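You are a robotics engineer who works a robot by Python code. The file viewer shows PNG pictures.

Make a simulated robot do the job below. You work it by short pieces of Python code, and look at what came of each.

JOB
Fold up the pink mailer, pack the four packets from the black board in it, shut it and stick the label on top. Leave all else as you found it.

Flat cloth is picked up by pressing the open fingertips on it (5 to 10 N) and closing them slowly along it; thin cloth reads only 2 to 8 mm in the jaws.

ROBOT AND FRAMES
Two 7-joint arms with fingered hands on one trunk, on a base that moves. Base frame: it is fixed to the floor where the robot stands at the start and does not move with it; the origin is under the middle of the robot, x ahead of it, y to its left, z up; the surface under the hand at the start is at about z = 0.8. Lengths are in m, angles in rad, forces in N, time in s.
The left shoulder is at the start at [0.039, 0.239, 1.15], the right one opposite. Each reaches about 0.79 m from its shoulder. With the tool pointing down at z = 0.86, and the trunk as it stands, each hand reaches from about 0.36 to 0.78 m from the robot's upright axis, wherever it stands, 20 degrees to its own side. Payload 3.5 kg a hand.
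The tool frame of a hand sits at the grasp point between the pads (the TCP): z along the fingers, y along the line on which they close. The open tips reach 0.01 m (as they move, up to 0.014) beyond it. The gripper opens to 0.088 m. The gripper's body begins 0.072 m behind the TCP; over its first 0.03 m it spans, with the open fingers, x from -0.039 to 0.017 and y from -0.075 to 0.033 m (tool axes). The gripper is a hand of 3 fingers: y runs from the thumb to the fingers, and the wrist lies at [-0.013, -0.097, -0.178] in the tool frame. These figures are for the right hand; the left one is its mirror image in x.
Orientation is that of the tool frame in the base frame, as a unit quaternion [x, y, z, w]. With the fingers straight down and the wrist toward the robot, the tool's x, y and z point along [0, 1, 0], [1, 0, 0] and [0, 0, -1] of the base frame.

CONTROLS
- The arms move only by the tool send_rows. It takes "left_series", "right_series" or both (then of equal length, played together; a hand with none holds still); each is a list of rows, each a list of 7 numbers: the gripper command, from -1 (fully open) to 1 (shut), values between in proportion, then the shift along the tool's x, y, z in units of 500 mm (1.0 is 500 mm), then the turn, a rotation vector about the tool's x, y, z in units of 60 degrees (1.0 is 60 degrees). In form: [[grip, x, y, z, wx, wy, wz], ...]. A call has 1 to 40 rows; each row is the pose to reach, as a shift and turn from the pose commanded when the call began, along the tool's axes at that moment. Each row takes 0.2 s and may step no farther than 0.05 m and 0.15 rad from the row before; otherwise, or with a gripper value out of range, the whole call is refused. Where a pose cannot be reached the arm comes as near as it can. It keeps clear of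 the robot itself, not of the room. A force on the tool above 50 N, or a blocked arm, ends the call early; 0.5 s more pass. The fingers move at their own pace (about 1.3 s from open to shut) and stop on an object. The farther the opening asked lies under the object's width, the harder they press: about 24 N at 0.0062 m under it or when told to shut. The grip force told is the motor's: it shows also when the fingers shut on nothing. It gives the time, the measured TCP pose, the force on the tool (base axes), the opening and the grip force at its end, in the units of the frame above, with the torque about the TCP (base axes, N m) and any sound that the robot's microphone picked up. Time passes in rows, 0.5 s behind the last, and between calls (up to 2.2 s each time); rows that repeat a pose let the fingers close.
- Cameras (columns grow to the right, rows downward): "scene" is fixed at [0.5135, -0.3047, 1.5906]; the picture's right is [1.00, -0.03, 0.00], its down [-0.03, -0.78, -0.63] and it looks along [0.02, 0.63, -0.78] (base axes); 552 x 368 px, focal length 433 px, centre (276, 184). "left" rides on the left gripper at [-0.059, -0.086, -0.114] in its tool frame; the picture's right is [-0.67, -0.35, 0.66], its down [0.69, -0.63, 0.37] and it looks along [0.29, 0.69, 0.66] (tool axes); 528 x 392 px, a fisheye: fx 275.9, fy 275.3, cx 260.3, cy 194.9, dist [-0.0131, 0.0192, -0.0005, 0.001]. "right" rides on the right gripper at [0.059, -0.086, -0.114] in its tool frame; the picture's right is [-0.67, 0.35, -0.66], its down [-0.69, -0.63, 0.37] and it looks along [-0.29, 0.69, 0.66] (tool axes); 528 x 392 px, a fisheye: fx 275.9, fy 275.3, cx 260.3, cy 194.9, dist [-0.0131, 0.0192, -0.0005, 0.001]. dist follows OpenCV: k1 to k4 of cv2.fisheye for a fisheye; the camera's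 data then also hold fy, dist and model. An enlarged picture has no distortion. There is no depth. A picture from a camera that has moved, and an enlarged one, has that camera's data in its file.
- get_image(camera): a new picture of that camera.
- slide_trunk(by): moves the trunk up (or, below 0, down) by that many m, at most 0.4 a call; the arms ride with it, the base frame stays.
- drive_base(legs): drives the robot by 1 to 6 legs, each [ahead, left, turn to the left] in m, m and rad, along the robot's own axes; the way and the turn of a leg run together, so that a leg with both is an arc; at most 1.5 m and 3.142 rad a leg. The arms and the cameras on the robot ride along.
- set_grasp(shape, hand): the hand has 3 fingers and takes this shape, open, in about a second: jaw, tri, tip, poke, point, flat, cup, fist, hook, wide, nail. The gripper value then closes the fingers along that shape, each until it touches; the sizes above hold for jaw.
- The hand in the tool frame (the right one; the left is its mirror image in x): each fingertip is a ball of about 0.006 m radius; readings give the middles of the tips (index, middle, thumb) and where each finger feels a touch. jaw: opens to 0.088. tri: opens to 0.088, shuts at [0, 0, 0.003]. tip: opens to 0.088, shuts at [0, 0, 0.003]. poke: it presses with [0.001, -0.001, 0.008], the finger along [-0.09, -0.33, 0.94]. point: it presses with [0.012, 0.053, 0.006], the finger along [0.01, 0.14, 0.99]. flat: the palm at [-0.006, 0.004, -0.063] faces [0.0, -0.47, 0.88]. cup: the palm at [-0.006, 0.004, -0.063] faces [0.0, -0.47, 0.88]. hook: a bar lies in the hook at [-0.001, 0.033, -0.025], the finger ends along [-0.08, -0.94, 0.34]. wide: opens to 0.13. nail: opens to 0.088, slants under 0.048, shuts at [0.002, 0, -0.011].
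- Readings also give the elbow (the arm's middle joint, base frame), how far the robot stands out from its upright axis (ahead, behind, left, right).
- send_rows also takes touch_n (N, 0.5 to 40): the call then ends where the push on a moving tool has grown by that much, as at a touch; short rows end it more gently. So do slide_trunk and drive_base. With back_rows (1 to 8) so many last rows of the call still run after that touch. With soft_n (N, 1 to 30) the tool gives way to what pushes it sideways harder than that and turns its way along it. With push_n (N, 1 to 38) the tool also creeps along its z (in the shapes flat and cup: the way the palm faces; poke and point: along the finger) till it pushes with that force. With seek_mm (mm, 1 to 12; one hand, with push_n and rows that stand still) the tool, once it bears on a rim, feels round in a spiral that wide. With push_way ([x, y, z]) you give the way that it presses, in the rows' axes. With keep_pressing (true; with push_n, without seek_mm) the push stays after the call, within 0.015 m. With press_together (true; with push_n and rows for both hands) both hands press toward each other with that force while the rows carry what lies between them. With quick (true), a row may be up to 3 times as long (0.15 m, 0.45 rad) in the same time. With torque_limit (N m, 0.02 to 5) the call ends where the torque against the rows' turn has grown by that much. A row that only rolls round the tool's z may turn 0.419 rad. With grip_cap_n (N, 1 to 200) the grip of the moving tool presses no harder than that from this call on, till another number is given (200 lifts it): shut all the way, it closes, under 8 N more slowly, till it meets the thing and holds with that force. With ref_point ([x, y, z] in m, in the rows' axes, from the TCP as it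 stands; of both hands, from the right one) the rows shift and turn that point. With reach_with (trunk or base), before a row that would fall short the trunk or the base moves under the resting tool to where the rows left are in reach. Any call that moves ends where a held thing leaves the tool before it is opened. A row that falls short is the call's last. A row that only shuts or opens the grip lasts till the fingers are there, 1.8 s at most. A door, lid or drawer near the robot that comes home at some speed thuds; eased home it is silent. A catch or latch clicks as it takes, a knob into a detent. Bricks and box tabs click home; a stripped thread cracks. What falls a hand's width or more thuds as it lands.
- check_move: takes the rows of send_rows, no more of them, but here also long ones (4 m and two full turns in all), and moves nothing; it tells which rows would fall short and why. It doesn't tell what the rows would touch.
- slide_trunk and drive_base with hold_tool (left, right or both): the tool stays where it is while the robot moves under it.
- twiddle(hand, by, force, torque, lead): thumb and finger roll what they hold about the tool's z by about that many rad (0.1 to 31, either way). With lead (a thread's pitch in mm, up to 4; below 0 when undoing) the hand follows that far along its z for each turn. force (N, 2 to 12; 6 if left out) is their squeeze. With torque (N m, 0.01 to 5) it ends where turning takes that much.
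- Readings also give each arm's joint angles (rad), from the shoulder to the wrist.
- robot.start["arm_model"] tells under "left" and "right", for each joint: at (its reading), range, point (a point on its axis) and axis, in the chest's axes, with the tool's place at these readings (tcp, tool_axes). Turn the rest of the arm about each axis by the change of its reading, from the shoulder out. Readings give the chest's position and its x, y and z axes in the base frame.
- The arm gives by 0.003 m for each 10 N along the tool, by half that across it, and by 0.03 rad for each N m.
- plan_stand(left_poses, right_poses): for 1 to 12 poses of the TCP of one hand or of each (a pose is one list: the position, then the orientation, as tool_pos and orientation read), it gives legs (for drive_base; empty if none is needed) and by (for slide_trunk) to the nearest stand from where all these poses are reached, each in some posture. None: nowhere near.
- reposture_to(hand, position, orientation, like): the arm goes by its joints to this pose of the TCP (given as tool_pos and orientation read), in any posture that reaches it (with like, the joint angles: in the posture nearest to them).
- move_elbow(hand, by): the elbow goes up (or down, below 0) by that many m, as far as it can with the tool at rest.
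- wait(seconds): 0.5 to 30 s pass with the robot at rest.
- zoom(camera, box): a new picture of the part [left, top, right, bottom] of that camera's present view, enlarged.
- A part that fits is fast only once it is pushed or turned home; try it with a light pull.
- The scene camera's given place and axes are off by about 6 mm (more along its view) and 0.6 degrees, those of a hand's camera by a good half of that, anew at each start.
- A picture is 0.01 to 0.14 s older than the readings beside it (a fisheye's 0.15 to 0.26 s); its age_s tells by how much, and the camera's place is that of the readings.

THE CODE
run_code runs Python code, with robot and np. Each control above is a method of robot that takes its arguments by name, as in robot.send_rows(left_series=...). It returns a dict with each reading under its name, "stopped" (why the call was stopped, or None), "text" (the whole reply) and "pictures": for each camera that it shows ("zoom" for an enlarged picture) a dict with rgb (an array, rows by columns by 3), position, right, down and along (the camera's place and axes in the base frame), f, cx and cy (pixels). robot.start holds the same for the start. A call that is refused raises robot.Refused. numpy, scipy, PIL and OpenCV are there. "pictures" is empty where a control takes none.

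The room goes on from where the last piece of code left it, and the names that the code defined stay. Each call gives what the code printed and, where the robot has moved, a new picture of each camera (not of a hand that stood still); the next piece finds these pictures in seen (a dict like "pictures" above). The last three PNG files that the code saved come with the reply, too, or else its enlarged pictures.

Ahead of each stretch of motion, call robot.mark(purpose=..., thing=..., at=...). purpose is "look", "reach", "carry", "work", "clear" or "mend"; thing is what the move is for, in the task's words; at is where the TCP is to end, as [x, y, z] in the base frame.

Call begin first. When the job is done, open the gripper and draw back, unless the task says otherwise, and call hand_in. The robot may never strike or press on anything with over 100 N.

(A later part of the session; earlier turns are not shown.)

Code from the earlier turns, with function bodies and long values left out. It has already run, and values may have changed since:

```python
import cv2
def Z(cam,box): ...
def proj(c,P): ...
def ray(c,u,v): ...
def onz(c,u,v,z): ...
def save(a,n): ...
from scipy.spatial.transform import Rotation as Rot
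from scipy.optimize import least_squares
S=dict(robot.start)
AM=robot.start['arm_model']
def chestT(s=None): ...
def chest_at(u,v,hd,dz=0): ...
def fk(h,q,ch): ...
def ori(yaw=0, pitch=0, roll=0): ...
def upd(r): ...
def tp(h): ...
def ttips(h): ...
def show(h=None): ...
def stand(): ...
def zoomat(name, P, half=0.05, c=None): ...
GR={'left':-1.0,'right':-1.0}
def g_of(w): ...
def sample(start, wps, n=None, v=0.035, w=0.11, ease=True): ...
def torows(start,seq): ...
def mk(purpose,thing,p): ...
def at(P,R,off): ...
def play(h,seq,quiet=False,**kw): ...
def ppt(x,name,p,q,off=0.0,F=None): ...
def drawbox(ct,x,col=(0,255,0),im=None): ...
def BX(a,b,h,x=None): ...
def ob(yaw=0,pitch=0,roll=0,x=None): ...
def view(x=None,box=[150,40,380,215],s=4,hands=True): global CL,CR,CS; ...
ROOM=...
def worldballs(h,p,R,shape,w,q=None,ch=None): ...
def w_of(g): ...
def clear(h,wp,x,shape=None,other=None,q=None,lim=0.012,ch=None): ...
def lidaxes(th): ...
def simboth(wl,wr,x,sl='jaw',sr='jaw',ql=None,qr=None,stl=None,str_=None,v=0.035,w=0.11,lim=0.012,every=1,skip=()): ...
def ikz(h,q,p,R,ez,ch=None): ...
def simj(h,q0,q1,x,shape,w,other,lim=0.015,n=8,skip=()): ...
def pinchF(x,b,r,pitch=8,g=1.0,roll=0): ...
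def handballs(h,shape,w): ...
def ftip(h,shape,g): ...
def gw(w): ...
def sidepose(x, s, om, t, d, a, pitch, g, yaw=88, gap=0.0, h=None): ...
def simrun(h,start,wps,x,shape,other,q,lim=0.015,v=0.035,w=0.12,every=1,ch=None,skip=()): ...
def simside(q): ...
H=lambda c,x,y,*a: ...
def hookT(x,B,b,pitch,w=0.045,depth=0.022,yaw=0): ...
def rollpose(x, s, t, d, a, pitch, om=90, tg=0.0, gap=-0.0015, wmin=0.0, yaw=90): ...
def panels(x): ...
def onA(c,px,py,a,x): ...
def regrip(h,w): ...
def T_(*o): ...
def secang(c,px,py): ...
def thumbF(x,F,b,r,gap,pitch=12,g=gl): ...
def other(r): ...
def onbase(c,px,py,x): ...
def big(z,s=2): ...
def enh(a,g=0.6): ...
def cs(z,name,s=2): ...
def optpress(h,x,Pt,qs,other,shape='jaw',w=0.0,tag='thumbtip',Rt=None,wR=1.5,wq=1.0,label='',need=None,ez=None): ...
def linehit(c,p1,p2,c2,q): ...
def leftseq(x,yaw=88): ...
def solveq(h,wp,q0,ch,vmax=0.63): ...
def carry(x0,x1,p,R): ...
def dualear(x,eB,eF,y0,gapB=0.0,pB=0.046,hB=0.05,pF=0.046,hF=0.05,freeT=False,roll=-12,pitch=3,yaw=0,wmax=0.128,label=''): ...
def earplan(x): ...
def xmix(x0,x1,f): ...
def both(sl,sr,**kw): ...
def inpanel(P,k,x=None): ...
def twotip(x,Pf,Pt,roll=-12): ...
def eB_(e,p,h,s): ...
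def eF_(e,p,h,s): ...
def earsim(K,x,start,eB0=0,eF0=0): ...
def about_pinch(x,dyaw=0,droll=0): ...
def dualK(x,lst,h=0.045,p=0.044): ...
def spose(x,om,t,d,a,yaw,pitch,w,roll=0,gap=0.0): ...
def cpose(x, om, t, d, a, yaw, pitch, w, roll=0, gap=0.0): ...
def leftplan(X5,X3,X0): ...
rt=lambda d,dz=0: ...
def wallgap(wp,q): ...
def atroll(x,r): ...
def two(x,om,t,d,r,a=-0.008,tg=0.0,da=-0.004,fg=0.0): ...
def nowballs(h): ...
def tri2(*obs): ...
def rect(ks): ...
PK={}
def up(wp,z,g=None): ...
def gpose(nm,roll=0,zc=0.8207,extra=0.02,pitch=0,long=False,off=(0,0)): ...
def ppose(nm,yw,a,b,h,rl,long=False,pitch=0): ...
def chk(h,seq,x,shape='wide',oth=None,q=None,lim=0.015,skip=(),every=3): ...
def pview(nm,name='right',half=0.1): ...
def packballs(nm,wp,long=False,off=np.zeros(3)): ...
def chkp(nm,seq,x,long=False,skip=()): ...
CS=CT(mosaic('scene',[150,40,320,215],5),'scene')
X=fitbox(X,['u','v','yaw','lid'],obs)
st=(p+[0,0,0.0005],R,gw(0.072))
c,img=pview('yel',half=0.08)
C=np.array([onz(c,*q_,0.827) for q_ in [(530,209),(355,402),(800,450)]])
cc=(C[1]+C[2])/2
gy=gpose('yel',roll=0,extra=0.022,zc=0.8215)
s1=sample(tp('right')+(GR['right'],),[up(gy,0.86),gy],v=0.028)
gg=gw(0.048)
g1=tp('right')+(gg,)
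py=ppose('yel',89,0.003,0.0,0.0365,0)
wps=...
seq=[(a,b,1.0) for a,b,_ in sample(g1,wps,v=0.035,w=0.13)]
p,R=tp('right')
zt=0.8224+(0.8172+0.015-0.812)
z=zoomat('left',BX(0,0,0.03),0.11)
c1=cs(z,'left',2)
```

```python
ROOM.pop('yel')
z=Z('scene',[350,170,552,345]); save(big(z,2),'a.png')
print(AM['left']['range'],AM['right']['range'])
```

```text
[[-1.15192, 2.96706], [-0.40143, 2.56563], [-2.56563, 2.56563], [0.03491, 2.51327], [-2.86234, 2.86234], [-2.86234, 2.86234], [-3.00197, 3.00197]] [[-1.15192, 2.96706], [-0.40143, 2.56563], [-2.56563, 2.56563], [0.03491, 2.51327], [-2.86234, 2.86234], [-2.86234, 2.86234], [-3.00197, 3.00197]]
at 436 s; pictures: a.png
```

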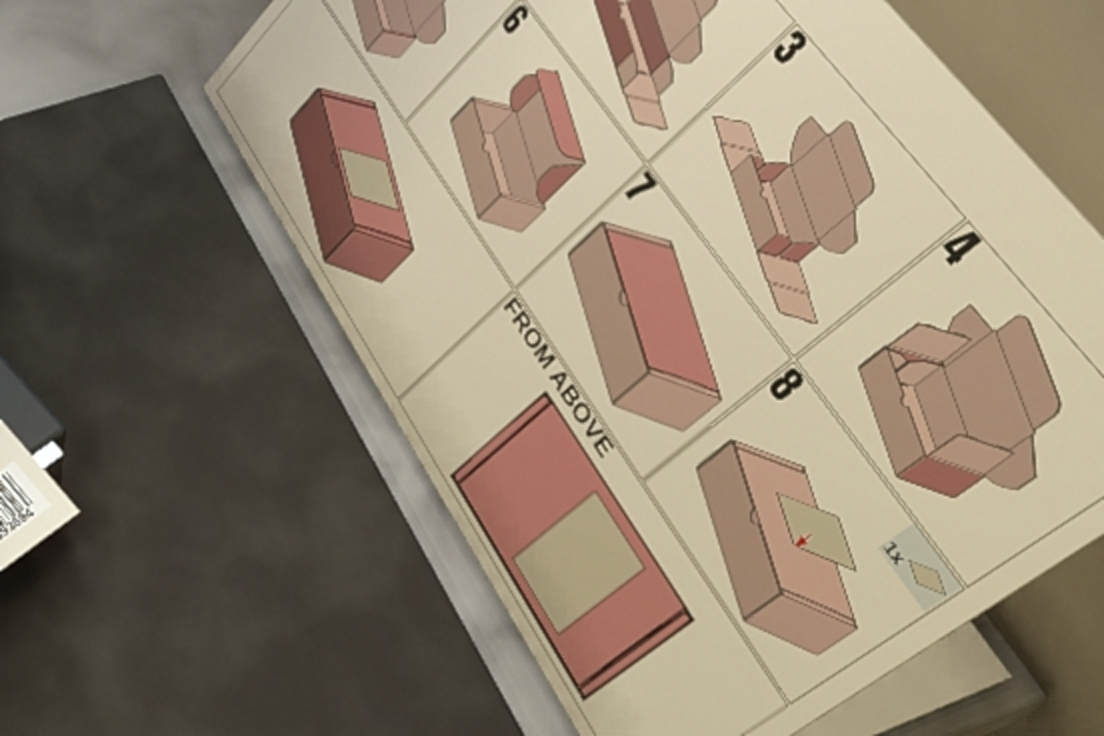

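```python
ch=chestT()
def tuckpose(x,th,pit,p=0.0635,b=0.01,g=1.0):
    xx=dict(x,tuck=th); R=ob(0,pit,0,x); return (at(ppt(xx,'tuck',p,b,-0.0015),R,[0,0,0.003]),R,g)
qL=np.array(S['left_joint angles'])
for th,pit in ((2,15),(30,25),(60,42),(80,54),(102,67)):
    wp=tuckpose(X,th,pit); qL,e,o=clear('left',wp,dict(X,tuck=th),'jaw',None,qL,0.02,ch)
    print(th,np.round(wp[0],3),round(e,4),np.round(qL,2),np.round(fk('left',qL,ch)[2][3],2),o[:6])
def flappose(x,s,dl,psi=40,tau=45,p=0.057,q=0.095,w=0.088):
    h='left' if s>0 else 'right'; k='dL' if s>0 else 'dR'; xx=dict(x); xx[k]=dl
    ps,ta=np.radians(psi),np.radians(tau); Rb=Rot.from_euler('z',x['yaw'],degrees=True).as_matrix()
    y=np.array([np.sin(ps),s*np.cos(ps),0]); f=np.array([np.cos(ps),-s*np.sin(ps),0]); z=f*np.cos(ta)-np.array([0,0,1])*np.sin(ta)
    R=Rb@np.c_[np.cross(y,z),y,z]
    B,T=handballs(h,'jaw',w); tip=B[T=='indextip'][-1,:3]
    return (at(ppt(xx,k,p,q,-0.003-0.006),R,tip),R,g_of(w))
for tau in (30,45,60):
  for s,h in ((1,'left'),(-1,'right')):
    q=np.array(S[h+'_joint angles'])
    for dl,ld in ((40,2),(95,2),(95,56)):
        xx=dict(X,lid=ld,dL=dl,dR=dl,tuck=50); wp=flappose(xx,s,dl,tau=tau)
        wo=flappose(xx,-s,dl,tau=tau); ot=worldballs('left' if s<0 else 'right',wo[0],wo[1],'jaw',0.088)
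        q,e,o=clear(h,wp,xx,'jaw',ot,q,0.02,ch)
        print(tau,h,dl,ld,np.round(wp[0],3),round(e,4),np.round(q,1),np.round(fk(h,q,ch)[2][3],2),[c for c in o if not(c[1] in('indextip','middletip','index','middle') and c[2] in('dL','dR'))][:3])
```

```text
2 [0.595 0.248 1.081] 0.0001 [ 1.31  0.45 -0.93  1.64  1.04 -1.56  1.4 ] [0.28 0.48 1.15] [(-2, 'indextip', 'tuck'), (-2, 'middletip', 'tuck'), (-1, 'thumbtip', 'tuck'), (1, 'index', 'tuck'), (1, 'middle', 'tuck'), (7, 'thumb', 'tuck')]
30 [0.565 0.249 1.075] 0.0002 [ 1.19  0.53 -0.96  1.89  0.79 -1.55  1.54] [0.26 0.51 1.12] [(-2, 'indextip', 'tuck'), (-2, 'middletip', 'tuck'), (-1, 'thumbtip', 'tuck'), (3, 'index', 'tuck'), (3, 'middle', 'tuck'), (5, 'thumb', 'tuck')]
60 [0.538 0.25  1.054] 0.0 [ 0.99  0.57 -1.06  2.06  0.24 -1.42  1.67] [0.22 0.52 1.07] [(-2, 'indextip', 'tuck'), (-2, 'middletip', 'tuck'), (-1, 'thumbtip', 'tuck'), (3, 'thumb', 'tuck'), (5, 'index', 'tuck'), (5, 'middle', 'tuck')]
80 [0.528 0.25  1.033] 0.0 [ 0.86  0.57 -1.15  2.03 -0.22 -1.3   1.81] [0.19 0.52 1.04] [(-2, 'indextip', 'tuck'), (-2, 'middletip', 'tuck'), (-1, 'thumbtip', 'tuck'), (3, 'thumb', 'tuck'), (5, 'index', 'tuck'), (5, 'middle', 'tuck')]
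102 [0.526 0.25  1.008] 0.0 [ 0.76  0.53 -1.23  1.88 -0.72 -1.22  2.07] [0.17 0.51 1.01] [(-2, 'indextip', 'tuck'), (-2, 'middletip', 'tuck'), (-2, 'thumbtip', 'tuck'), (2, 'thumb', 'tuck'), (6, 'index', 'tuck'), (6, 'middle', 'tuck')]
30 left 40 2 [0.529 0.358 0.975] 0.0001 [ 0.3  0.3 -0.3  2.   0.5 -1.1  1.8] [0.09 0.44 0.94] []
30 left 95 2 [0.5   0.313 0.977] 0.0001 [ 0.3  0.2 -0.4  2.1  0.3 -1.2  1.8] [0.07 0.41 0.92] []
30 left 95 56 [0.441 0.316 0.895] 0.0 [-0.   0.3 -0.5  2.1  0.1 -0.8  1.8] [-0.02  0.41  0.92] [(-5, 'middletip', 'sL'), (-2, 'middle', 'sL'), (-1, 'middletip', 'iL')]
30 right 40 2 [0.52  0.123 0.975] 0.0 [-0.1 -0.4 -0.4  2.2 -0.6 -1.2  2. ] [ 0.09 -0.01  0.94] []
30 right 95 2 [0.494 0.17  0.977] 0.0001 [-0.1 -0.4 -0.5  2.1 -0.8 -1.3  2.2] [ 0.09 -0.    0.94] []
30 right 95 56 [0.435 0.172 0.895] 0.0 [-0.3 -0.2 -0.7  2.  -1.  -1.2  2.5] [ 0.05 -0.05  0.94] [(-6, 'middletip', 'sR'), (-2, 'middle', 'sR'), (-1, 'middletip', 'iR')]
45 left 40 2 [0.529 0.358 0.976] 0.0 [ 0.5  0.4 -0.5  2.   0.6 -1.5  2. ] [0.13 0.49 0.97] []
45 left 95 2 [0.499 0.314 0.978] 0.0001 [ 0.5  0.3 -0.6  2.1  0.5 -1.6  2.1] [0.12 0.46 0.96] [(14, 'camera', 'other_camera')]
45 left 95 56 [0.44  0.316 0.896] 0.0 [ 0.2  0.5 -0.7  2.1  0.3 -1.3  2.1] [0.03 0.47 0.94] [(-3, 'middletip', 'sL'), (0, 'middletip', 'oL'), (1, 'middletip', 'iL')]
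45 right 40 2 [0.52  0.123 0.976] 0.0001 [ 0.1 -0.4 -0.4  2.2 -0.4 -1.7  2. ] [0.14 0.01 0.93] []
45 right 95 2 [0.494 0.169 0.978] 0.0 [ 0.1 -0.4 -0.5  2.1 -0.5 -1.8  2.2] [0.14 0.01 0.94] [(14, 'camera', 'other_camera')]
45 right 95 56 [0.435 0.172 0.896] 0.0 [-0.2 -0.2 -0.7  2.  -0.6 -1.6  2.4] [ 0.09 -0.04  0.93] [(-3, 'middletip', 'sR'), (0, 'middletip', 'oR'), (1, 'middletip', 'iR')]
60 left 40 2 [0.528 0.358 0.977] 0.0001 [ 0.7  0.5 -0.6  1.9  0.8 -1.8  2.2] [0.17 0.51 1.02] []
60 left 95 2 [0.499 0.314 0.979] 0.0001 [ 0.7  0.4 -0.7  2.   0.8 -2.   2.3] [0.17 0.49 1.  ] [(-31, 'camera', 'other_camera')]
60 left 95 56 [0.44  0.316 0.897] 0.0 [ 0.5  0.5 -0.8  2.1  0.5 -1.8  2.3] [0.1  0.5  0.97] [(-31, 'camera', 'other_camera'), (-3, 'palm', 'tuck'), (0, 'middletip', 'sL')]
60 right 40 2 [0.519 0.123 0.977] 0.0 [ 0.3 -0.3 -0.3  2.1 -0.1 -2.2  2.1] [0.21 0.01 0.94] []
60 right 95 2 [0.493 0.169 0.979] 0.0001 [ 0.3 -0.4 -0.4  2.  -0.2 -2.2  2.2] [0.19 0.03 0.95] [(-31, 'camera', 'other_camera')]
60 right 95 56 [0.434 0.172 0.897] 0.0 [ 0.  -0.3 -0.7  2.  -0.3 -2.1  2.4] [ 0.14 -0.02  0.92] [(-31, 'camera', 'other_camera'), (-3, 'palm', 'tuck'), (0, 'middletip', 'sR')]
at 436 s; pictures: none, as the robot has not moved
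```

```python
print({k:S[k] for k in S if 'stands' in k or 'robot' in k or 'trunk' in k})
def comf(h,wp,q0,ch,wc=0.3):
    p,R,g=wp; rg=np.array(AM[h]['range'])
    def f(y):
        a,B_,P,_=fk(h,y,ch); r=lambda v:max(v,0)
        return np.r_[(a-p)*1000,Rot.from_matrix(B_@R.T).as_rotvec()*300,r(P[3][1]-0.63)*100,r(0.3-y[1])*10,r(y[3]-2.25)*20,r(0.6-y[3])*5,r(y[5]+0.6)*5,r(-2.2-y[5])*6,r(abs(y[6])-2.4)*6,r(abs(y[4])-2.2)*5,r(P[3][2]-1.17)*30,(y-q0)*wc]
    o=least_squares(f,np.clip(q0,rg[:,0]+.051,rg[:,1]-.051),bounds=(rg[:,0]+.05,rg[:,1]-.05),max_nfev=60); return o.x,float(np.sum(o.fun[:-7]**2))
q0=np.array([0.6,0.5,-0.8,1.8,0.5,-1.4,1.6])
for stn in [(0.049,0.110,19.4),(-0.05,0.11,10),(-0.05,0.18,5),(-0.05,0.25,0),(-0.1,0.2,0)]:
    ch_=chest_at(*stn)
    for tau in (25,40):
        out=[]
        for s,h in ((1,'left'),(-1,'right')):
            q=q0
            for dl,ld in ((5,2),(95,2),(95,56)):
                xx=dict(X,lid=ld,dL=dl,dR=dl,tuck=50); wp=flappose(xx,s,dl,tau=tau); q,c_=comf(h,wp,q,ch_); out.append(round(c_,1))
            out.append(np.round(q,1).tolist())
        print(stn,tau,out)
```

```text
{'trunk travel left (down, up)': [-0.29, 0.164], 'robot x, y, heading': [0.013, 0.1194, 0.651], 'stands out': [0.542, 0.264, 0.527, 0.407]}
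(0.049, 0.11, 19.4) 25 [0.0, 0.0, 0.3, [0.1, 0.3, -0.5, 2.3, 0.2, -1.0, 1.9], 6.5, 12.0, 12.9, [0.0, 0.1, -0.9, 2.2, -0.6, -1.8, 2.8]]
(0.049, 0.11, 19.4) 40 [0.0, 0.0, 2.4, [0.2, 0.3, -0.5, 2.3, 0.4, -1.5, 1.9], 7.9, 20.3, 14.6, [0.1, -0.0, -0.9, 2.2, -0.3, -2.2, 2.8]]
(-0.05, 0.11, 10) 25 [0.0, 0.0, 0.0, [0.2, 0.4, -0.4, 2.1, 0.2, -1.0, 2.0], 2.3, 8.6, 11.2, [0.4, 0.1, -0.8, 1.9, -0.3, -1.7, 2.8]]
(-0.05, 0.11, 10) 40 [0.0, 0.0, 0.0, [0.4, 0.5, -0.4, 2.1, 0.4, -1.5, 2.2], 2.2, 10.4, 11.6, [0.5, 0.0, -0.8, 2.0, 0.0, -2.1, 2.8]]
(-0.05, 0.18, 5) 25 [0.0, 0.0, 0.0, [0.2, 0.4, -0.5, 2.1, -0.0, -1.2, 2.3], 0.3, 3.4, 4.4, [0.3, 0.2, -0.7, 2.1, -0.3, -1.5, 2.7]]
(-0.05, 0.18, 5) 40 [0.0, 0.0, 0.0, [0.4, 0.4, -0.6, 2.2, 0.3, -1.6, 2.3], 0.2, 4.4, 4.5, [0.4, 0.1, -0.7, 2.1, 0.1, -2.0, 2.6]]
(-0.05, 0.25, 0) 25 [0.0, 0.2, 0.2, [0.3, 0.3, -0.6, 2.1, -0.2, -1.3, 2.5], 0.0, 0.5, 0.7, [0.2, 0.2, -0.6, 2.1, -0.2, -1.4, 2.5]]
(-0.05, 0.25, 0) 40 [0.0, 0.3, 0.1, [0.4, 0.3, -0.6, 2.1, 0.2, -1.8, 2.4], 0.0, 0.9, 0.6, [0.4, 0.2, -0.6, 2.2, 0.1, -1.8, 2.5]]
(-0.1, 0.2, 0) 25 [0.0, 0.0, 0.0, [0.3, 0.3, -0.4, 2.0, -0.0, -1.2, 2.3], 0.1, 2.4, 3.4, [0.5, 0.2, -0.7, 1.9, -0.2, -1.4, 2.6]]
(-0.1, 0.2, 0) 40 [0.0, 0.0, 0.0, [0.5, 0.4, -0.5, 2.1, 0.3, -1.6, 2.3], 0.0, 2.3, 2.9, [0.6, 0.2, -0.7, 1.9, 0.2, -1.8, 2.6]]
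at 436 s; pictures: none, as the robot has not moved
```

```python
def flapR(x,s,psi=45,tau=30,al=44):
    ps,ta,al=np.radians([psi,tau,al]); Rb=Rot.from_euler('z',x['yaw'],degrees=True).as_matrix()
    n=-np.array([np.sin(ps),s*np.cos(ps),0]); f=np.array([np.cos(ps),-s*np.sin(ps),0]); fd=f*np.cos(ta)-np.array([0,0,1])*np.sin(ta)
    y=fd*np.sin(al)-n*np.cos(al); z=fd*np.cos(al)+n*np.sin(al); return Rb@np.c_[np.cross(y,z),y,z]
def flappose(x,s,dl,psi=45,tau=30,p=0.057,q=0.093):
    h='left' if s>0 else 'right'; k='dL' if s>0 else 'dR'; xx=dict(x); xx[k]=dl; R=flapR(x,s,psi,tau)
    B,T=handballs(h,'wide',0.088); tip=B[T=='indextip'][-1,:3]
    return (at(ppt(xx,k,p,q,-0.003-0.006),R,tip),R,-1.0)
print(chestT()[0],chest_at(*stand(),0.066)[0],stand())
for dz in (0.066,0.15,0.21):
    ch_=chest_at(*stand(),dz)
    for tau in (15,30):
        out=[]
        for s,h in ((1,'left'),(-1,'right')):
            q=np.array([0.3,0.5,-0.6,1.9,0.3,-1.2,0.8])
            for dl,ld in ((40,2),(95,2),(95,51)):
                xx=dict(X,lid=ld,dL=dl,dR=dl,tuck=50); wp=flappose(xx,s,dl,tau=tau); q,c_=comf(h,wp,q,ch_); out.append(round(c_,1))
            out.append(np.round(q,1).tolist()); out.append(np.round(fk(h,q,ch_)[2][3],2).tolist())
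        print(dz,tau,out)
```

```text
[0.0454 0.106  1.2146] [0.0618 0.1141 1.214 ] [ 0.0491  0.1096 19.3996]
0.066 15 [0.0, 0.0, 0.0, [0.2, 0.3, -0.1, 1.7, 2.0, -1.4, 0.7], [0.04, 0.46, 0.93], 3.9, 7.4, 0.5, [-0.4, 0.3, -0.4, 2.3, 0.5, -0.5, 1.4], [0.08, -0.21, 0.94]]
0.066 30 [0.0, 0.0, 0.0, [0.3, 0.5, -0.2, 1.9, 1.8, -1.4, 1.1], [0.05, 0.5, 0.95], 14.9, 33.0, 11.1, [-0.2, 0.3, -0.4, 2.4, 0.5, -1.1, 1.8], [0.11, -0.2, 0.93]]
0.15 15 [0.0, 0.0, 0.0, [0.2, 0.3, -0.1, 1.4, 2.0, -1.4, 0.4], [0.04, 0.45, 1.01], 0.0, 0.2, 3.5, [-0.4, 0.2, -0.4, 2.0, 1.2, -0.3, 0.6], [0.08, -0.19, 1.02]]
0.15 30 [0.0, 0.0, 0.0, [0.2, 0.4, -0.2, 1.6, 1.7, -1.4, 0.8], [0.05, 0.46, 1.01], 0.0, 0.1, 0.0, [-0.3, 0.3, -0.4, 2.1, 0.4, -0.7, 1.6], [0.11, -0.21, 1.02]]
0.21 15 [0.0, 0.0, 0.0, [0.3, 0.3, -0.2, 1.1, 2.1, -1.3, 0.1], [0.06, 0.45, 1.07], 0.5, 1.9, 12.6, [-0.2, 0.4, -0.5, 1.7, 0.1, 0.1, 1.6], [0.13, -0.21, 1.08]]
0.21 30 [0.0, 0.0, 0.0, [0.2, 0.3, -0.2, 1.4, 1.7, -1.3, 0.6], [0.05, 0.45, 1.07], 0.0, 0.0, 0.5, [-0.3, 0.3, -0.5, 1.9, 0.4, -0.5, 1.5], [0.11, -0.2, 1.08]]
at 436 s; pictures: none, as the robot has not moved
```

```python
ch=chestT(); ch2=(ch[0]+[0,0,0.09],ch[1])
pR,RR=tp('right'); pL,RL=tp('left'); dzv=np.array([0,0,0.09])
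def chk2(h,seq,x,ch,q,shape='wide',oth=None,lim=0.015,skip=(),every=3,xs=None):
    for i,wp in enumerate(seq):
        q,e,o=clear(h,wp,x if xs is None else xs[i],shape,oth if not isinstance(oth,list) else oth[i],q,lim,ch); o=[c for c in o if c[2] not in skip]
        if i%every==0 or i==len(seq)-1 or o or e>1e-3: print(i,round(e,3),np.round(q,1),np.round(fk(h,q,ch)[2][3],2),o[:3])
    return q
t0=tuckpose(X,2,15,g=gw(0.04))
sL=sample((pL+dzv,RL,GR['left']),[(np.array([0.52,0.35,1.115]),ob(-22,12),gw(0.04)),(t0[0]+[-0.005,0,0.035],t0[1],gw(0.04))],v=0.035,w=0.12)
qL=chk2('left',sL,X,ch2,np.array(S['left_joint angles']),lim=0.02)
f0=flappose(X,-1,0); wR=(f0[0]+[-0.03,-0.04,0.0],f0[1],-1.0); print(wR[0],np.round(wR[1],2))
sR=sample((pR+dzv,RR,gw(0.066)),[(np.array([0.49,0.17,0.96]),ob(75,12),gw(0.08)),(np.array([0.48,0.06,0.97]),Rot.from_rotvec(Rot.from_matrix(wR[1]@ob(75,12).T).as_rotvec()*0.6).as_matrix()@ob(75,12),gw(0.11)),wR],v=0.035,w=0.12)
qR=chk2('right',sR,X,ch2,np.array(S['right_joint angles']),lim=0.02)
for dl,ld in ((20,2),(40,2),(70,2),(95,2),(95,25),(95,51)):
    xx=dict(X,lid=ld,dL=dl,dR=dl,tuck=50); wp=flappose(xx,-1,dl); qR=chk2('right',[wp],xx,ch2,qR,lim=0.02,skip=('dR',))
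```

```text
0 0.0 [ 0.9  1.  -0.8  1.7  1.8 -1.  -0.1] [0.13 0.61 1.21] []
3 0.0 [ 1.1  0.9 -0.9  1.9  1.3 -1.1  0.7] [0.18 0.59 1.23] []
6 0.0 [ 1.2  0.5 -1.   1.7  0.9 -1.4  1.3] [0.26 0.5  1.21] []
7 0.0 [ 1.2  0.4 -1.   1.6  0.9 -1.5  1.4] [0.27 0.48 1.21] []
[0.4929 0.0553 0.99  ] [[ 0.37  0.93 -0.01]
 [ 0.34 -0.12  0.93]
 [ 0.87 -0.35 -0.36]]
0 0.0 [ 0.7  0.5 -0.8  1.6  1.3 -1.1  0.1] [ 0.4  -0.14  1.11] []
3 0.0 [ 0.4  0.7 -0.7  2.   1.1 -1.   0.3] [ 0.35 -0.23  1.09] []
6 0.0 [ 0.3  0.8 -0.5  2.   1.1 -0.9  0.4] [ 0.31 -0.27  1.09] []
9 0.0 [ 0.1  0.8 -0.4  2.   1.2 -0.8  0.6] [ 0.27 -0.29  1.09] []
12 0.0 [-0.1  0.8 -0.3  2.1  1.2 -0.7  0.8] [ 0.23 -0.31  1.08] []
15 0.0 [-0.1  0.7 -0.2  2.1  1.1 -0.8  1.1] [ 0.2  -0.29  1.07] []
18 0.0 [-0.2  0.5 -0.1  2.1  1.  -0.9  1.5] [ 0.17 -0.27  1.04] []
19 0.0 [-0.2  0.5 -0.1  2.1  1.  -0.9  1.5] [ 0.16 -0.26  1.04] []
0 0.0 [-0.1  0.4 -0.2  2.1  0.9 -1.   1.6] [ 0.18 -0.23  1.02] []
0 0.0 [-0.1  0.4 -0.2  2.2  0.9 -1.   1.6] [ 0.17 -0.22  1.02] []
0 0.0 [-0.2  0.3 -0.2  2.2  0.8 -1.   1.6] [ 0.15 -0.2   1.01] []
0 0.0 [-0.1  0.2 -0.3  2.2  0.7 -1.   1.7] [ 0.15 -0.18  1.01] []
0 0.0 [-0.3  0.2 -0.3  2.2  0.6 -0.9  1.6] [ 0.11 -0.18  1.01] []
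0 0.0 [-0.3  0.2 -0.4  2.1  0.5 -0.7  1.5] [ 0.09 -0.19  1.02] [(2, 'middletip', 'sR'), (5, 'middletip', 'iR'), (6, 'middle', 'sR')]
at 436 s; pictures: none, as the robot has not moved
```

```python
p,R=tp('right')
mk('clear','yellow packet',p+[0,0,0.09])
r=play('right',[(p+[0,0,0.002],R,gw(0.066))],quiet=True)
r=upd(robot.slide_trunk(by=0.09)); show(); print(other(r))
view(X,box=[150,20,380,215])
```

```text
left p [0.4742 0.4241 1.0606] y [ 0.675 -0.716  0.178] z [ 0.12  -0.132 -0.984] F [0.8 0.4 0.4] w 0.0396 gf 0.1 elb [0.118 0.596 1.204] q [ 0.82  0.92 -0.74  1.62  1.92 -1.1  -0.29]
right p [0.5057 0.2447 0.93  ] y [0.06  0.998 0.001] z [-0.006  0.001 -1.   ] F [ 1.2 -0.3 -0.2] w 0.0676 gf 0.0 elb [ 0.405 -0.121  1.138] q [ 0.83  0.51 -0.98  1.44  1.42 -1.06 -0.02]
t 438.4 stopped None chest z 1.3055
[]
at 438 s; pictures: scene, right, left, a.png, b.png
```

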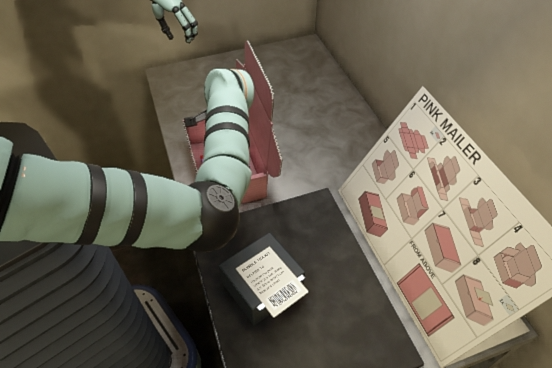

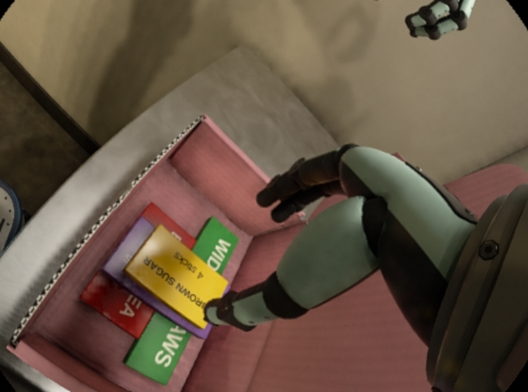

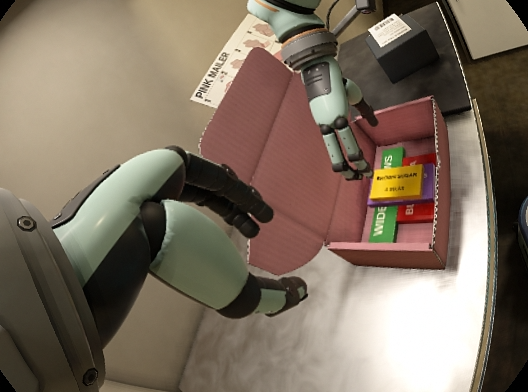

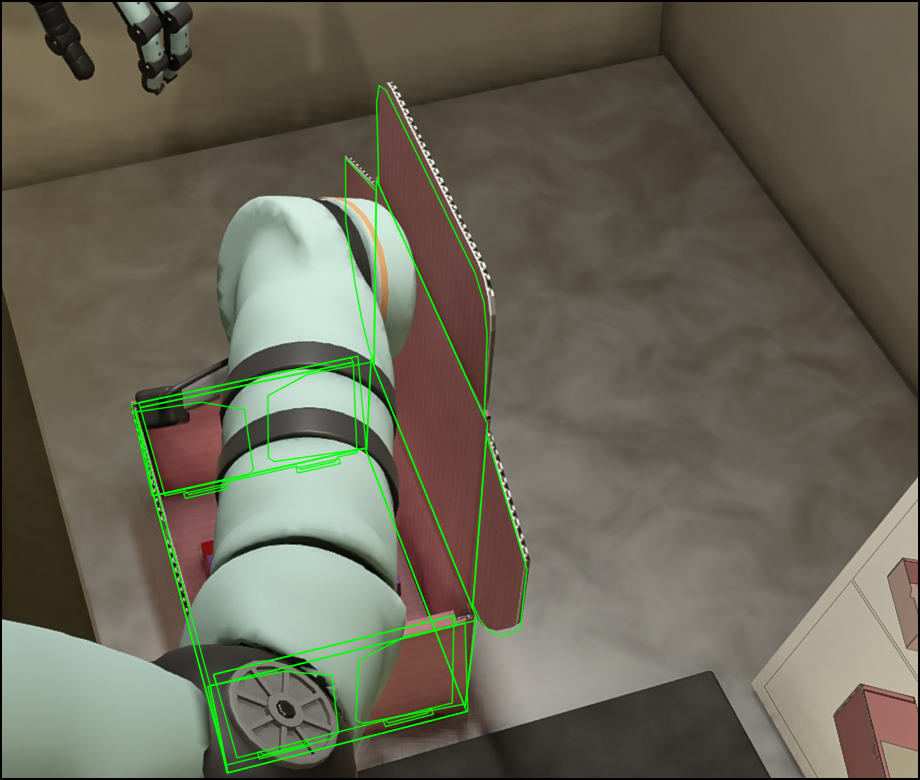

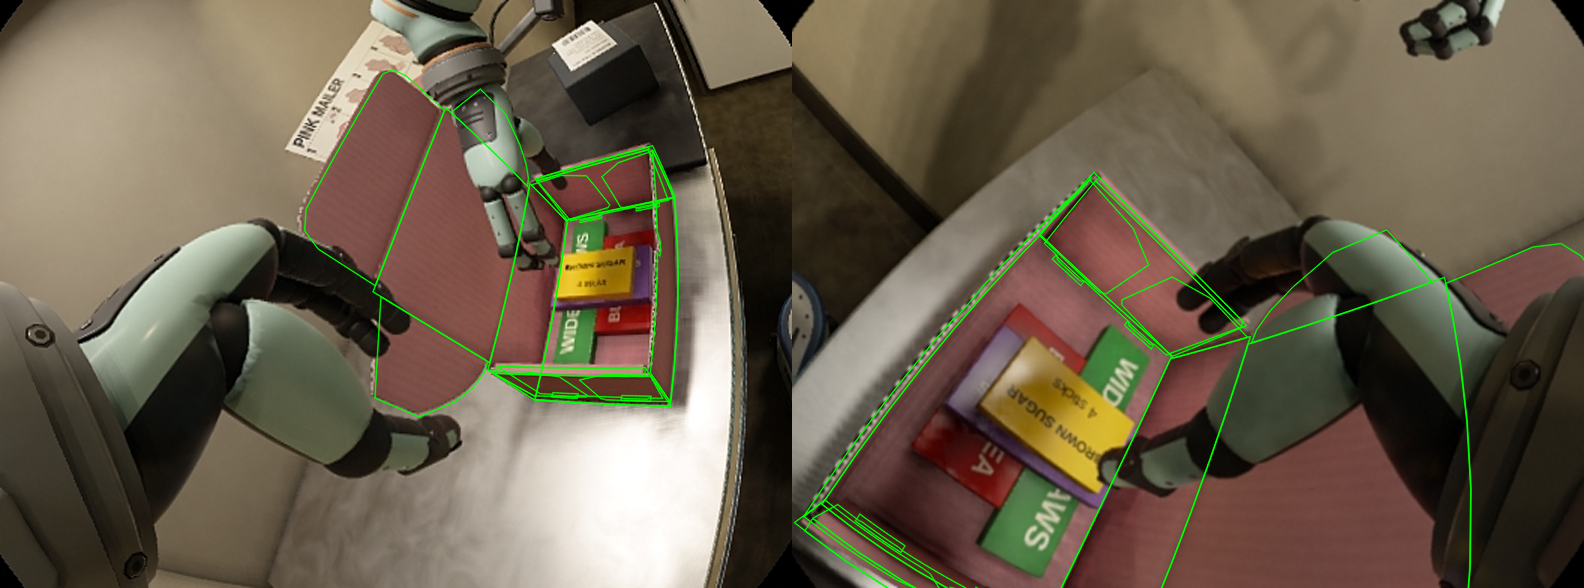

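```python
ch=chestT(); pR,RR=tp('right'); pL,RL=tp('left')
Rm=Rot.from_rotvec(Rot.from_matrix(wR[1]@ob(75,12).T).as_rotvec()*0.55).as_matrix()@ob(75,12)
sR=sample((pR,RR,GR['right']),[(np.array([0.49,0.17,0.96]),ob(75,12),gw(0.08)),(np.array([0.48,0.07,0.975]),Rm,gw(0.11)),wR],v=0.04,w=0.135); n=len(sR); print(n)
t0=tuckpose(X,2,15,g=gw(0.04))
wl=[(np.array([0.52,0.35,1.115]),ob(-22,12),gw(0.04)),(t0[0]+[-0.003,0,0.033],t0[1],gw(0.04))]
sL=[(pL,RL,GR['left'])]*4+sample((pL,RL,GR['left']),wl,n=n-4)
def chkboth(sL,sR,xs,lim=0.02,skip=(),every=3,shL='wide',shR='wide'):
    qL=np.array(S['left_joint angles']); qR=np.array(S['right_joint angles']); ch=chestT()
    for i,(a,b) in enumerate(zip(sL,sR)):
        x=xs[i] if isinstance(xs,list) else xs
        qR,eR,oR=clear('right',b,x,shR,None,qR,lim,ch); ot=worldballs('right',b[0],b[1],shR,w_of(b[2]),qR,ch)
        qL,eL,oL=clear('left',a,x,shL,ot,qL,lim,ch); fl=lambda o:[c for c in o if c[2] not in skip][:3]
        if i%every==0 or i==len(sL)-1 or fl(oL) or fl(oR) or max(eL,eR)>1e-3: print(i,'L',round(eL,3),np.round(qL,1),np.round(fk('left',qL,ch)[2][3],2),fl(oL),'R',round(eR,3),np.round(qR,1),fl(oR))
chkboth(sL,sR,X,lim=0.025)
print(robot.check_move(left_series=torows(tp('left'),sL),right_series=torows(tp('right'),sR))['text'])
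```

```text
18
0 L 0.0 [ 0.8  0.9 -0.7  1.6  1.9 -1.1 -0.3] [0.12 0.6  1.2 ] [] R 0.0 [ 0.8  0.6 -1.   1.5  1.4 -1.   0. ] []
3 L 0.0 [ 0.8  0.9 -0.7  1.6  1.9 -1.1 -0.3] [0.12 0.6  1.2 ] [] R 0.0 [ 0.5  0.8 -0.8  1.9  1.1 -0.8  0.3] []
6 L 0.0 [ 0.9  0.9 -0.8  1.7  1.7 -1.   0. ] [0.13 0.59 1.21] [] R 0.0 [ 0.3  0.9 -0.6  2.   1.2 -0.7  0.5] []
9 L 0.0 [ 1.   0.8 -0.9  1.8  1.4 -1.1  0.5] [0.16 0.58 1.22] [] R 0.0 [ 0.1  0.9 -0.5  2.   1.2 -0.6  0.7] []
12 L 0.0 [ 1.   0.7 -0.9  1.8  1.1 -1.2  0.9] [0.2  0.55 1.22] [] R 0.0 [-0.   0.8 -0.4  2.   1.1 -0.6  1.1] []
13 L 0.0 [ 1.1  0.6 -0.9  1.7  1.1 -1.2  1. ] [0.21 0.53 1.21] [] R 0.0 [-0.1  0.8 -0.3  2.   1.1 -0.7  1.2] [(24, 'indextip', 'dR'), (24, 'middletip', 'dR')]
14 L 0.0 [ 1.1  0.6 -0.9  1.7  1.  -1.3  1.1] [0.22 0.52 1.21] [] R 0.0 [-0.1  0.7 -0.3  2.   1.1 -0.7  1.3] [(21, 'indextip', 'dR'), (24, 'middletip', 'dR')]
15 L 0.0 [ 1.1  0.5 -0.9  1.6  0.9 -1.3  1.2] [0.24 0.5  1.21] [] R 0.0 [-0.1  0.7 -0.2  2.1  1.  -0.7  1.4] [(22, 'indextip', 'dR')]
17 L 0.0 [ 1.1  0.4 -1.   1.5  0.9 -1.4  1.3] [0.25 0.47 1.21] [] R 0.0 [-0.2  0.6 -0.2  2.1  1.  -0.8  1.6] []
every row is in reach
left fingertips at the last pose, as now bent (base frame): [[0.514, 0.418, 1.12], [0.51, 0.431, 1.12], [0.465, 0.409, 1.108]]
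right fingertips at the last pose, as now bent (base frame): [[0.489, 0.216, 0.981], [0.485, 0.21, 0.968], [0.415, 0.199, 1.004]]
at 438 s; pictures: scene
```

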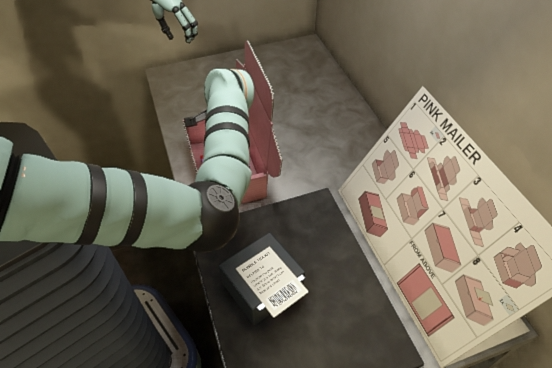

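```python
mk('reach','mailer tuck flap',sL[-1][0])
r=both(sL,sR)
view(X,box=[150,0,380,215])
```

```text
left p [0.5936 0.245  1.1176] y [ 0.964 -0.038  0.262] z [ 0.261 -0.011 -0.965] F [ 0.4 -0.  -0.1] w 0.0393 gf 0.0 elb [0.256 0.466 1.207] q [ 1.14  0.38 -0.94  1.56  0.87 -1.43  1.31]
right p [0.4938 0.0559 0.9905] y [ 0.933 -0.109 -0.342] z [-0.022  0.933 -0.358] F [ 0.   0.7 -0.3] w 0.1295 gf 0.0 elb [ 0.176 -0.283  1.057] q [-0.16  0.62 -0.18  2.09  1.   -0.81  1.59]
t 443.0 stopped None chest z 1.3055
[] [[-0.0038, 0.0047, 0.0025], [0.0101, 0.0057, 0.0001], [0.0007, -0.0045, 0.0012]] [[0.0045, 0.0219, 0.0026], None, [0.0002, -0.028, 0.0028]]
at 443 s; pictures: scene, right, left, a.png, b.png
```

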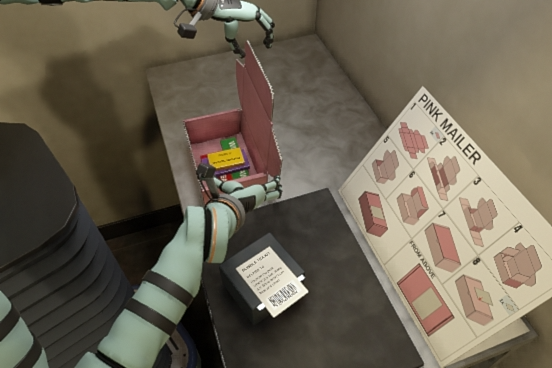

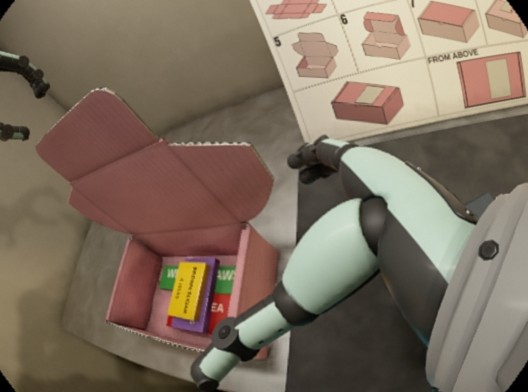

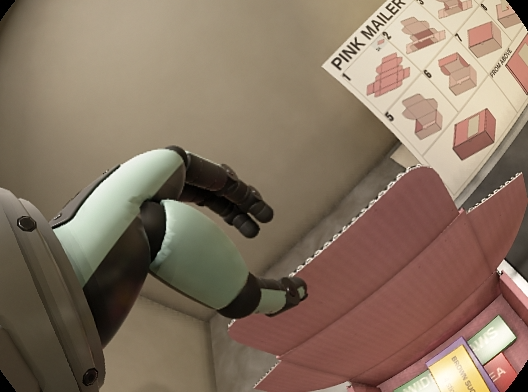

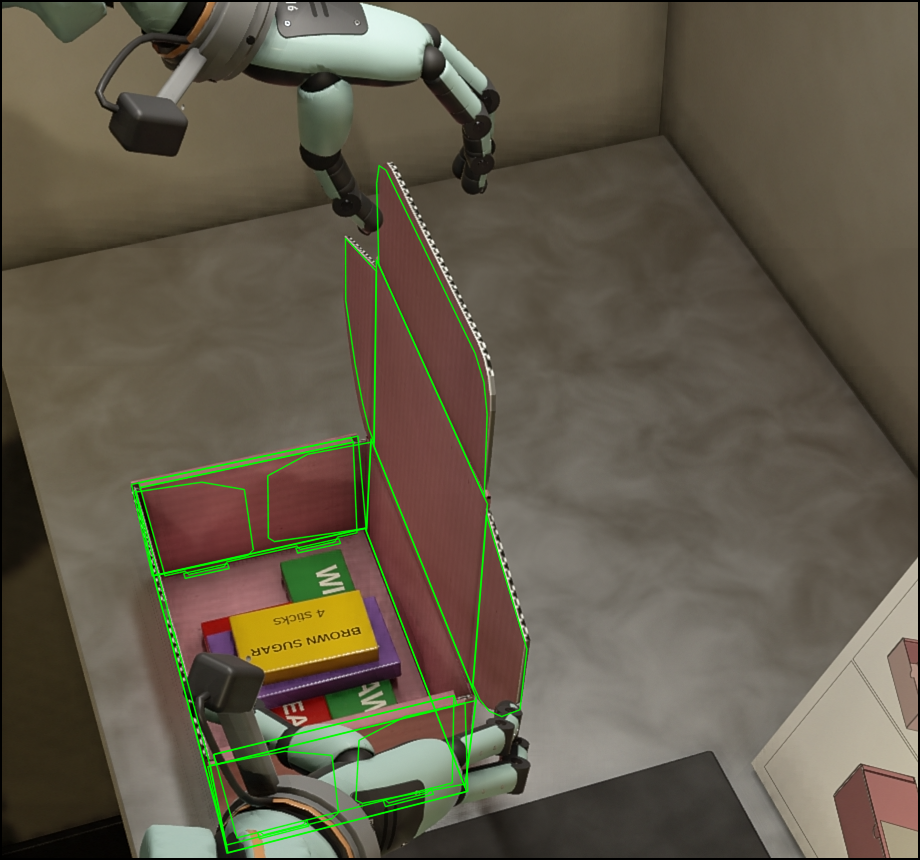

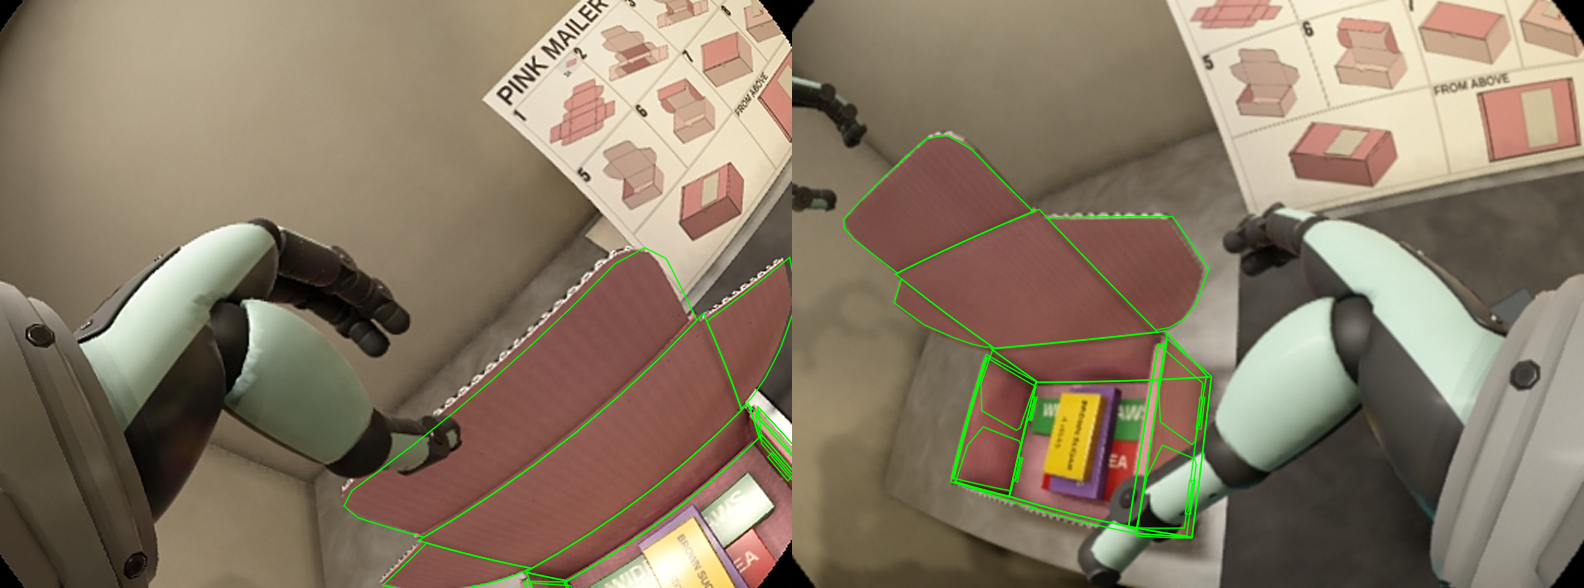

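```python
pR,RR=tp('right'); print(ttips('right'), [ (RR.T@(np.array(t)-pR)).round(4) for t in ttips('right')])
def drawballs(c,B,T,im=None,tags=None,col=(0,255,255)):
    im=c['rgb'].copy() if im is None else im
    for b,t in zip(B,T):
        if tags and t not in tags: continue
        q=proj(c,b[:3])[0]; d=(b[:3]-c['position'])@c['along']
        if d>0.02: cv2.circle(im,(int(q[0]),int(q[1])),int(b[3]*c['f']/np.linalg.norm(b[:3]-c['position'])),col,1,cv2.LINE_AA)
    return im
B,T=nowballs('right'); Pf=B[T=='index'][5,:3]
cS=cs(zoomat('scene',Pf,0.05),'scene',1); cRr=cs(zoomat('right',Pf+[0,0.01,0],0.04),'right',1)
print(cS['rgb'].shape,cRr['rgb'].shape)
tg=('index','indextip','middle','middletip')
def fit_h(im,H=760): return cv2.resize(im,None,fx=H/im.shape[0],fy=H/im.shape[0],interpolation=cv2.INTER_CUBIC)
save(np.hstack([fit_h(enh(cS['rgb'],0.7),600),fit_h(enh(cRr['rgb'],0.7),600)]),'a.png')
save(np.hstack([fit_h(drawballs(cS,B,T,enh(cS['rgb'],0.7),tg),600),fit_h(drawballs(cRr,B,T,enh(cRr['rgb'],0.7),tg),600)]),'b.png')
```

```text
[[0.5613 0.0376 0.9752]
 [0.5569 0.0347 0.9627]
 [0.4272 0.0519 1.0195]] [array([ 0.0047,  0.0702, -0.0131]), array([-0.0088,  0.0707, -0.0112]), array([-0.0001, -0.0716, -0.0127])]
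(368, 552, 3) (528, 528, 3)
at 443 s; pictures: a.png, b.png
```

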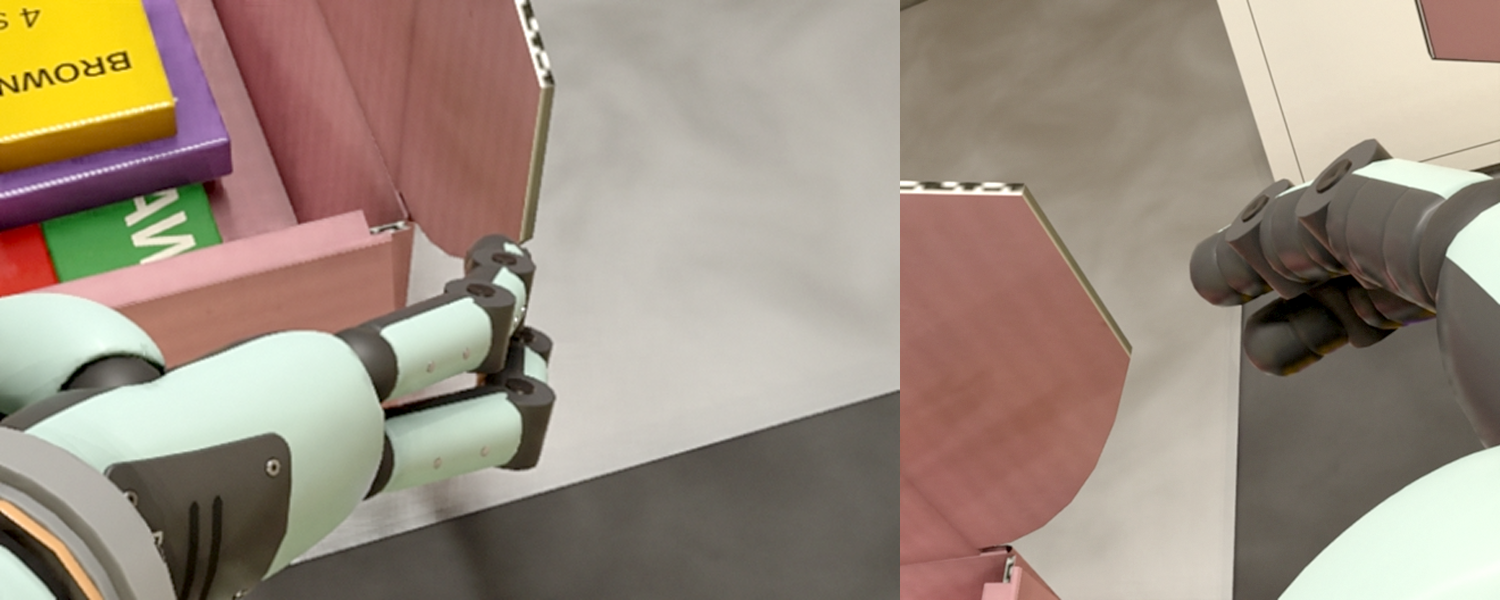

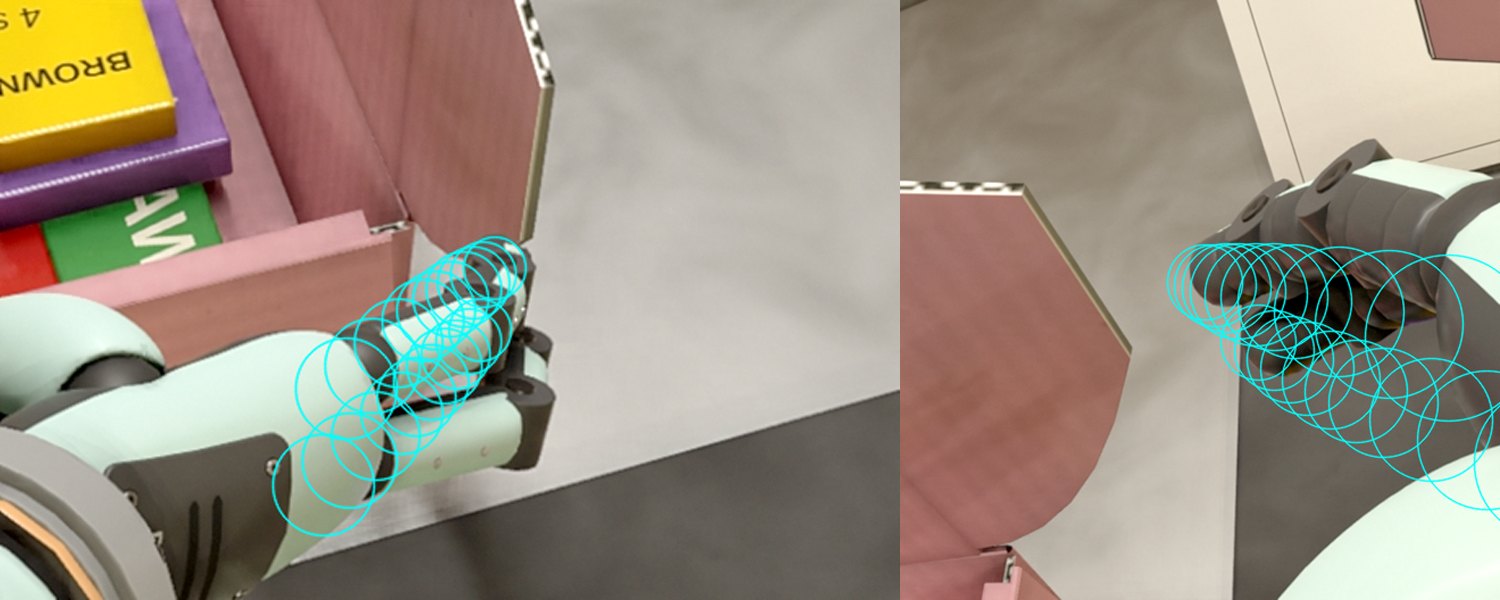

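```python
kS=368/600;kR=528/600
for nm,a,b in (('PIP',(481,290),(435,173)),('DIP',(505,259),(354,208))):
    P,e=tri2((cS,a[0]*kS,a[1]*kS),(cRr,b[0]*kR,b[1]*kR)); print(nm,np.round(RR.T@(P-pR),4),e)
def onx(c,px,x0,p,R):
    d=ray(c,*px); t=(x0-(c['position']-p)@R[:,0])/(d@R[:,0]); return np.round(R.T@(c['position']+t*d-p),4)
for x0 in (0.009,0.011,0.013): print(x0,onx(cRr,(435*kR,173*kR),x0,pR,RR),onx(cRr,(354*kR,208*kR),x0,pR,RR),onx(cS,(481*kS,290*kS),x0,pR,RR),onx(cS,(505*kS,259*kS),x0,pR,RR))
print('tip',onx(cRr,(322*kR,272*kR),0.0047,pR,RR),'knuckle',onx(cS,(365*kS,360*kS),0.003,pR,RR))
pL,RL=tp('left'); print([ (RL.T@(np.array(t)-pL)).round(4) for t in ttips('left')])
for nm,px in (('knuckle',(434,62)),('PIP',(480,126)),('DIP',(481,168)),('tip',(474,184)),('thMCP',(322,155)),('thIP',(348,204)),('thtip',(368,220))):
    print(nm,onx(CS,px,-0.011 if nm in('PIP','DIP') else (-0.007 if nm=='thIP' else -0.003),pL,RL))
```

```text
PIP [ 0.0157  0.0525 -0.0484] [np.float64(1.1), np.float64(1.1)]
DIP [ 0.0134  0.0647 -0.0297] [np.float64(1.1), np.float64(1.1)]
0.009 [ 0.009   0.0693 -0.0403] [ 0.009   0.0752 -0.024 ] [ 0.009   0.0605 -0.0315] [ 0.009   0.0705 -0.0175]
0.011 [ 0.011   0.0634 -0.0433] [ 0.011   0.0691 -0.0276] [ 0.011   0.0585 -0.0358] [ 0.011   0.0684 -0.0218]
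0.013 [ 0.013   0.0575 -0.0462] [ 0.013   0.0629 -0.0311] [ 0.013   0.0564 -0.04  ] [ 0.013   0.0663 -0.0261]
tip [ 0.0047  0.0705 -0.0156] knuckle [ 0.003   0.0327 -0.0502]
[array([-0.0048,  0.0261,  0.0026]), array([0.0084, 0.0253, 0.0031]), array([-0.0001, -0.0266,  0.0014])]
knuckle [-0.003   0.0262 -0.0621]
PIP [-0.011   0.0361 -0.0277]
DIP [-0.011   0.0306 -0.0065]
tip [-0.003   0.0259  0.0061]
thMCP [-0.003  -0.0361 -0.0416]
thIP [-0.007  -0.0336 -0.0148]
thtip [-0.003  -0.0276  0.0007]
at 443 s; pictures: none, as the robot has not moved
```

```python
t0=tuckpose(X,2,15,p=0.062,g=gw(0.03))
mk('reach','mailer tuck flap',t0[0])
s=sample(tp('left')+(GR['left'],),[t0],n=3,ease=False)
r=play('left',s+[(t0[0],t0[1],1.0)],grip_cap_n=8)
print(ttips('left'), inpanel(np.array(ttips('left')),'tuck'))
view(X,box=[150,0,380,215])
```

```text
left p [0.5949 0.2502 1.0785] y [ 0.964 -0.038  0.262] z [ 0.261 -0.011 -0.965] F [-0.  -1.4  0. ] w 0.0 gf 7.9 elb [0.243 0.464 1.188] q [ 1.08  0.36 -0.97  1.52  0.78 -1.33  1.28]
t 446.7 stopped None chest z 1.3055
   touch [[-0.0035, 0.0009, 0.0015], [0.0094, 0.0002, 0.0022], [0.0002, -0.003, 0.0033]] []
[[0.6009 0.2459 1.0774]
 [0.6016 0.2577 1.0759]
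 [0.5889 0.2501 1.0754]] [[ 0.0633  0.0083 -0.0065]
 [ 0.0618  0.0201 -0.0068]
 [ 0.0608  0.0121  0.0056]]
at 447 s; pictures: scene, left, a.png, b.png
```

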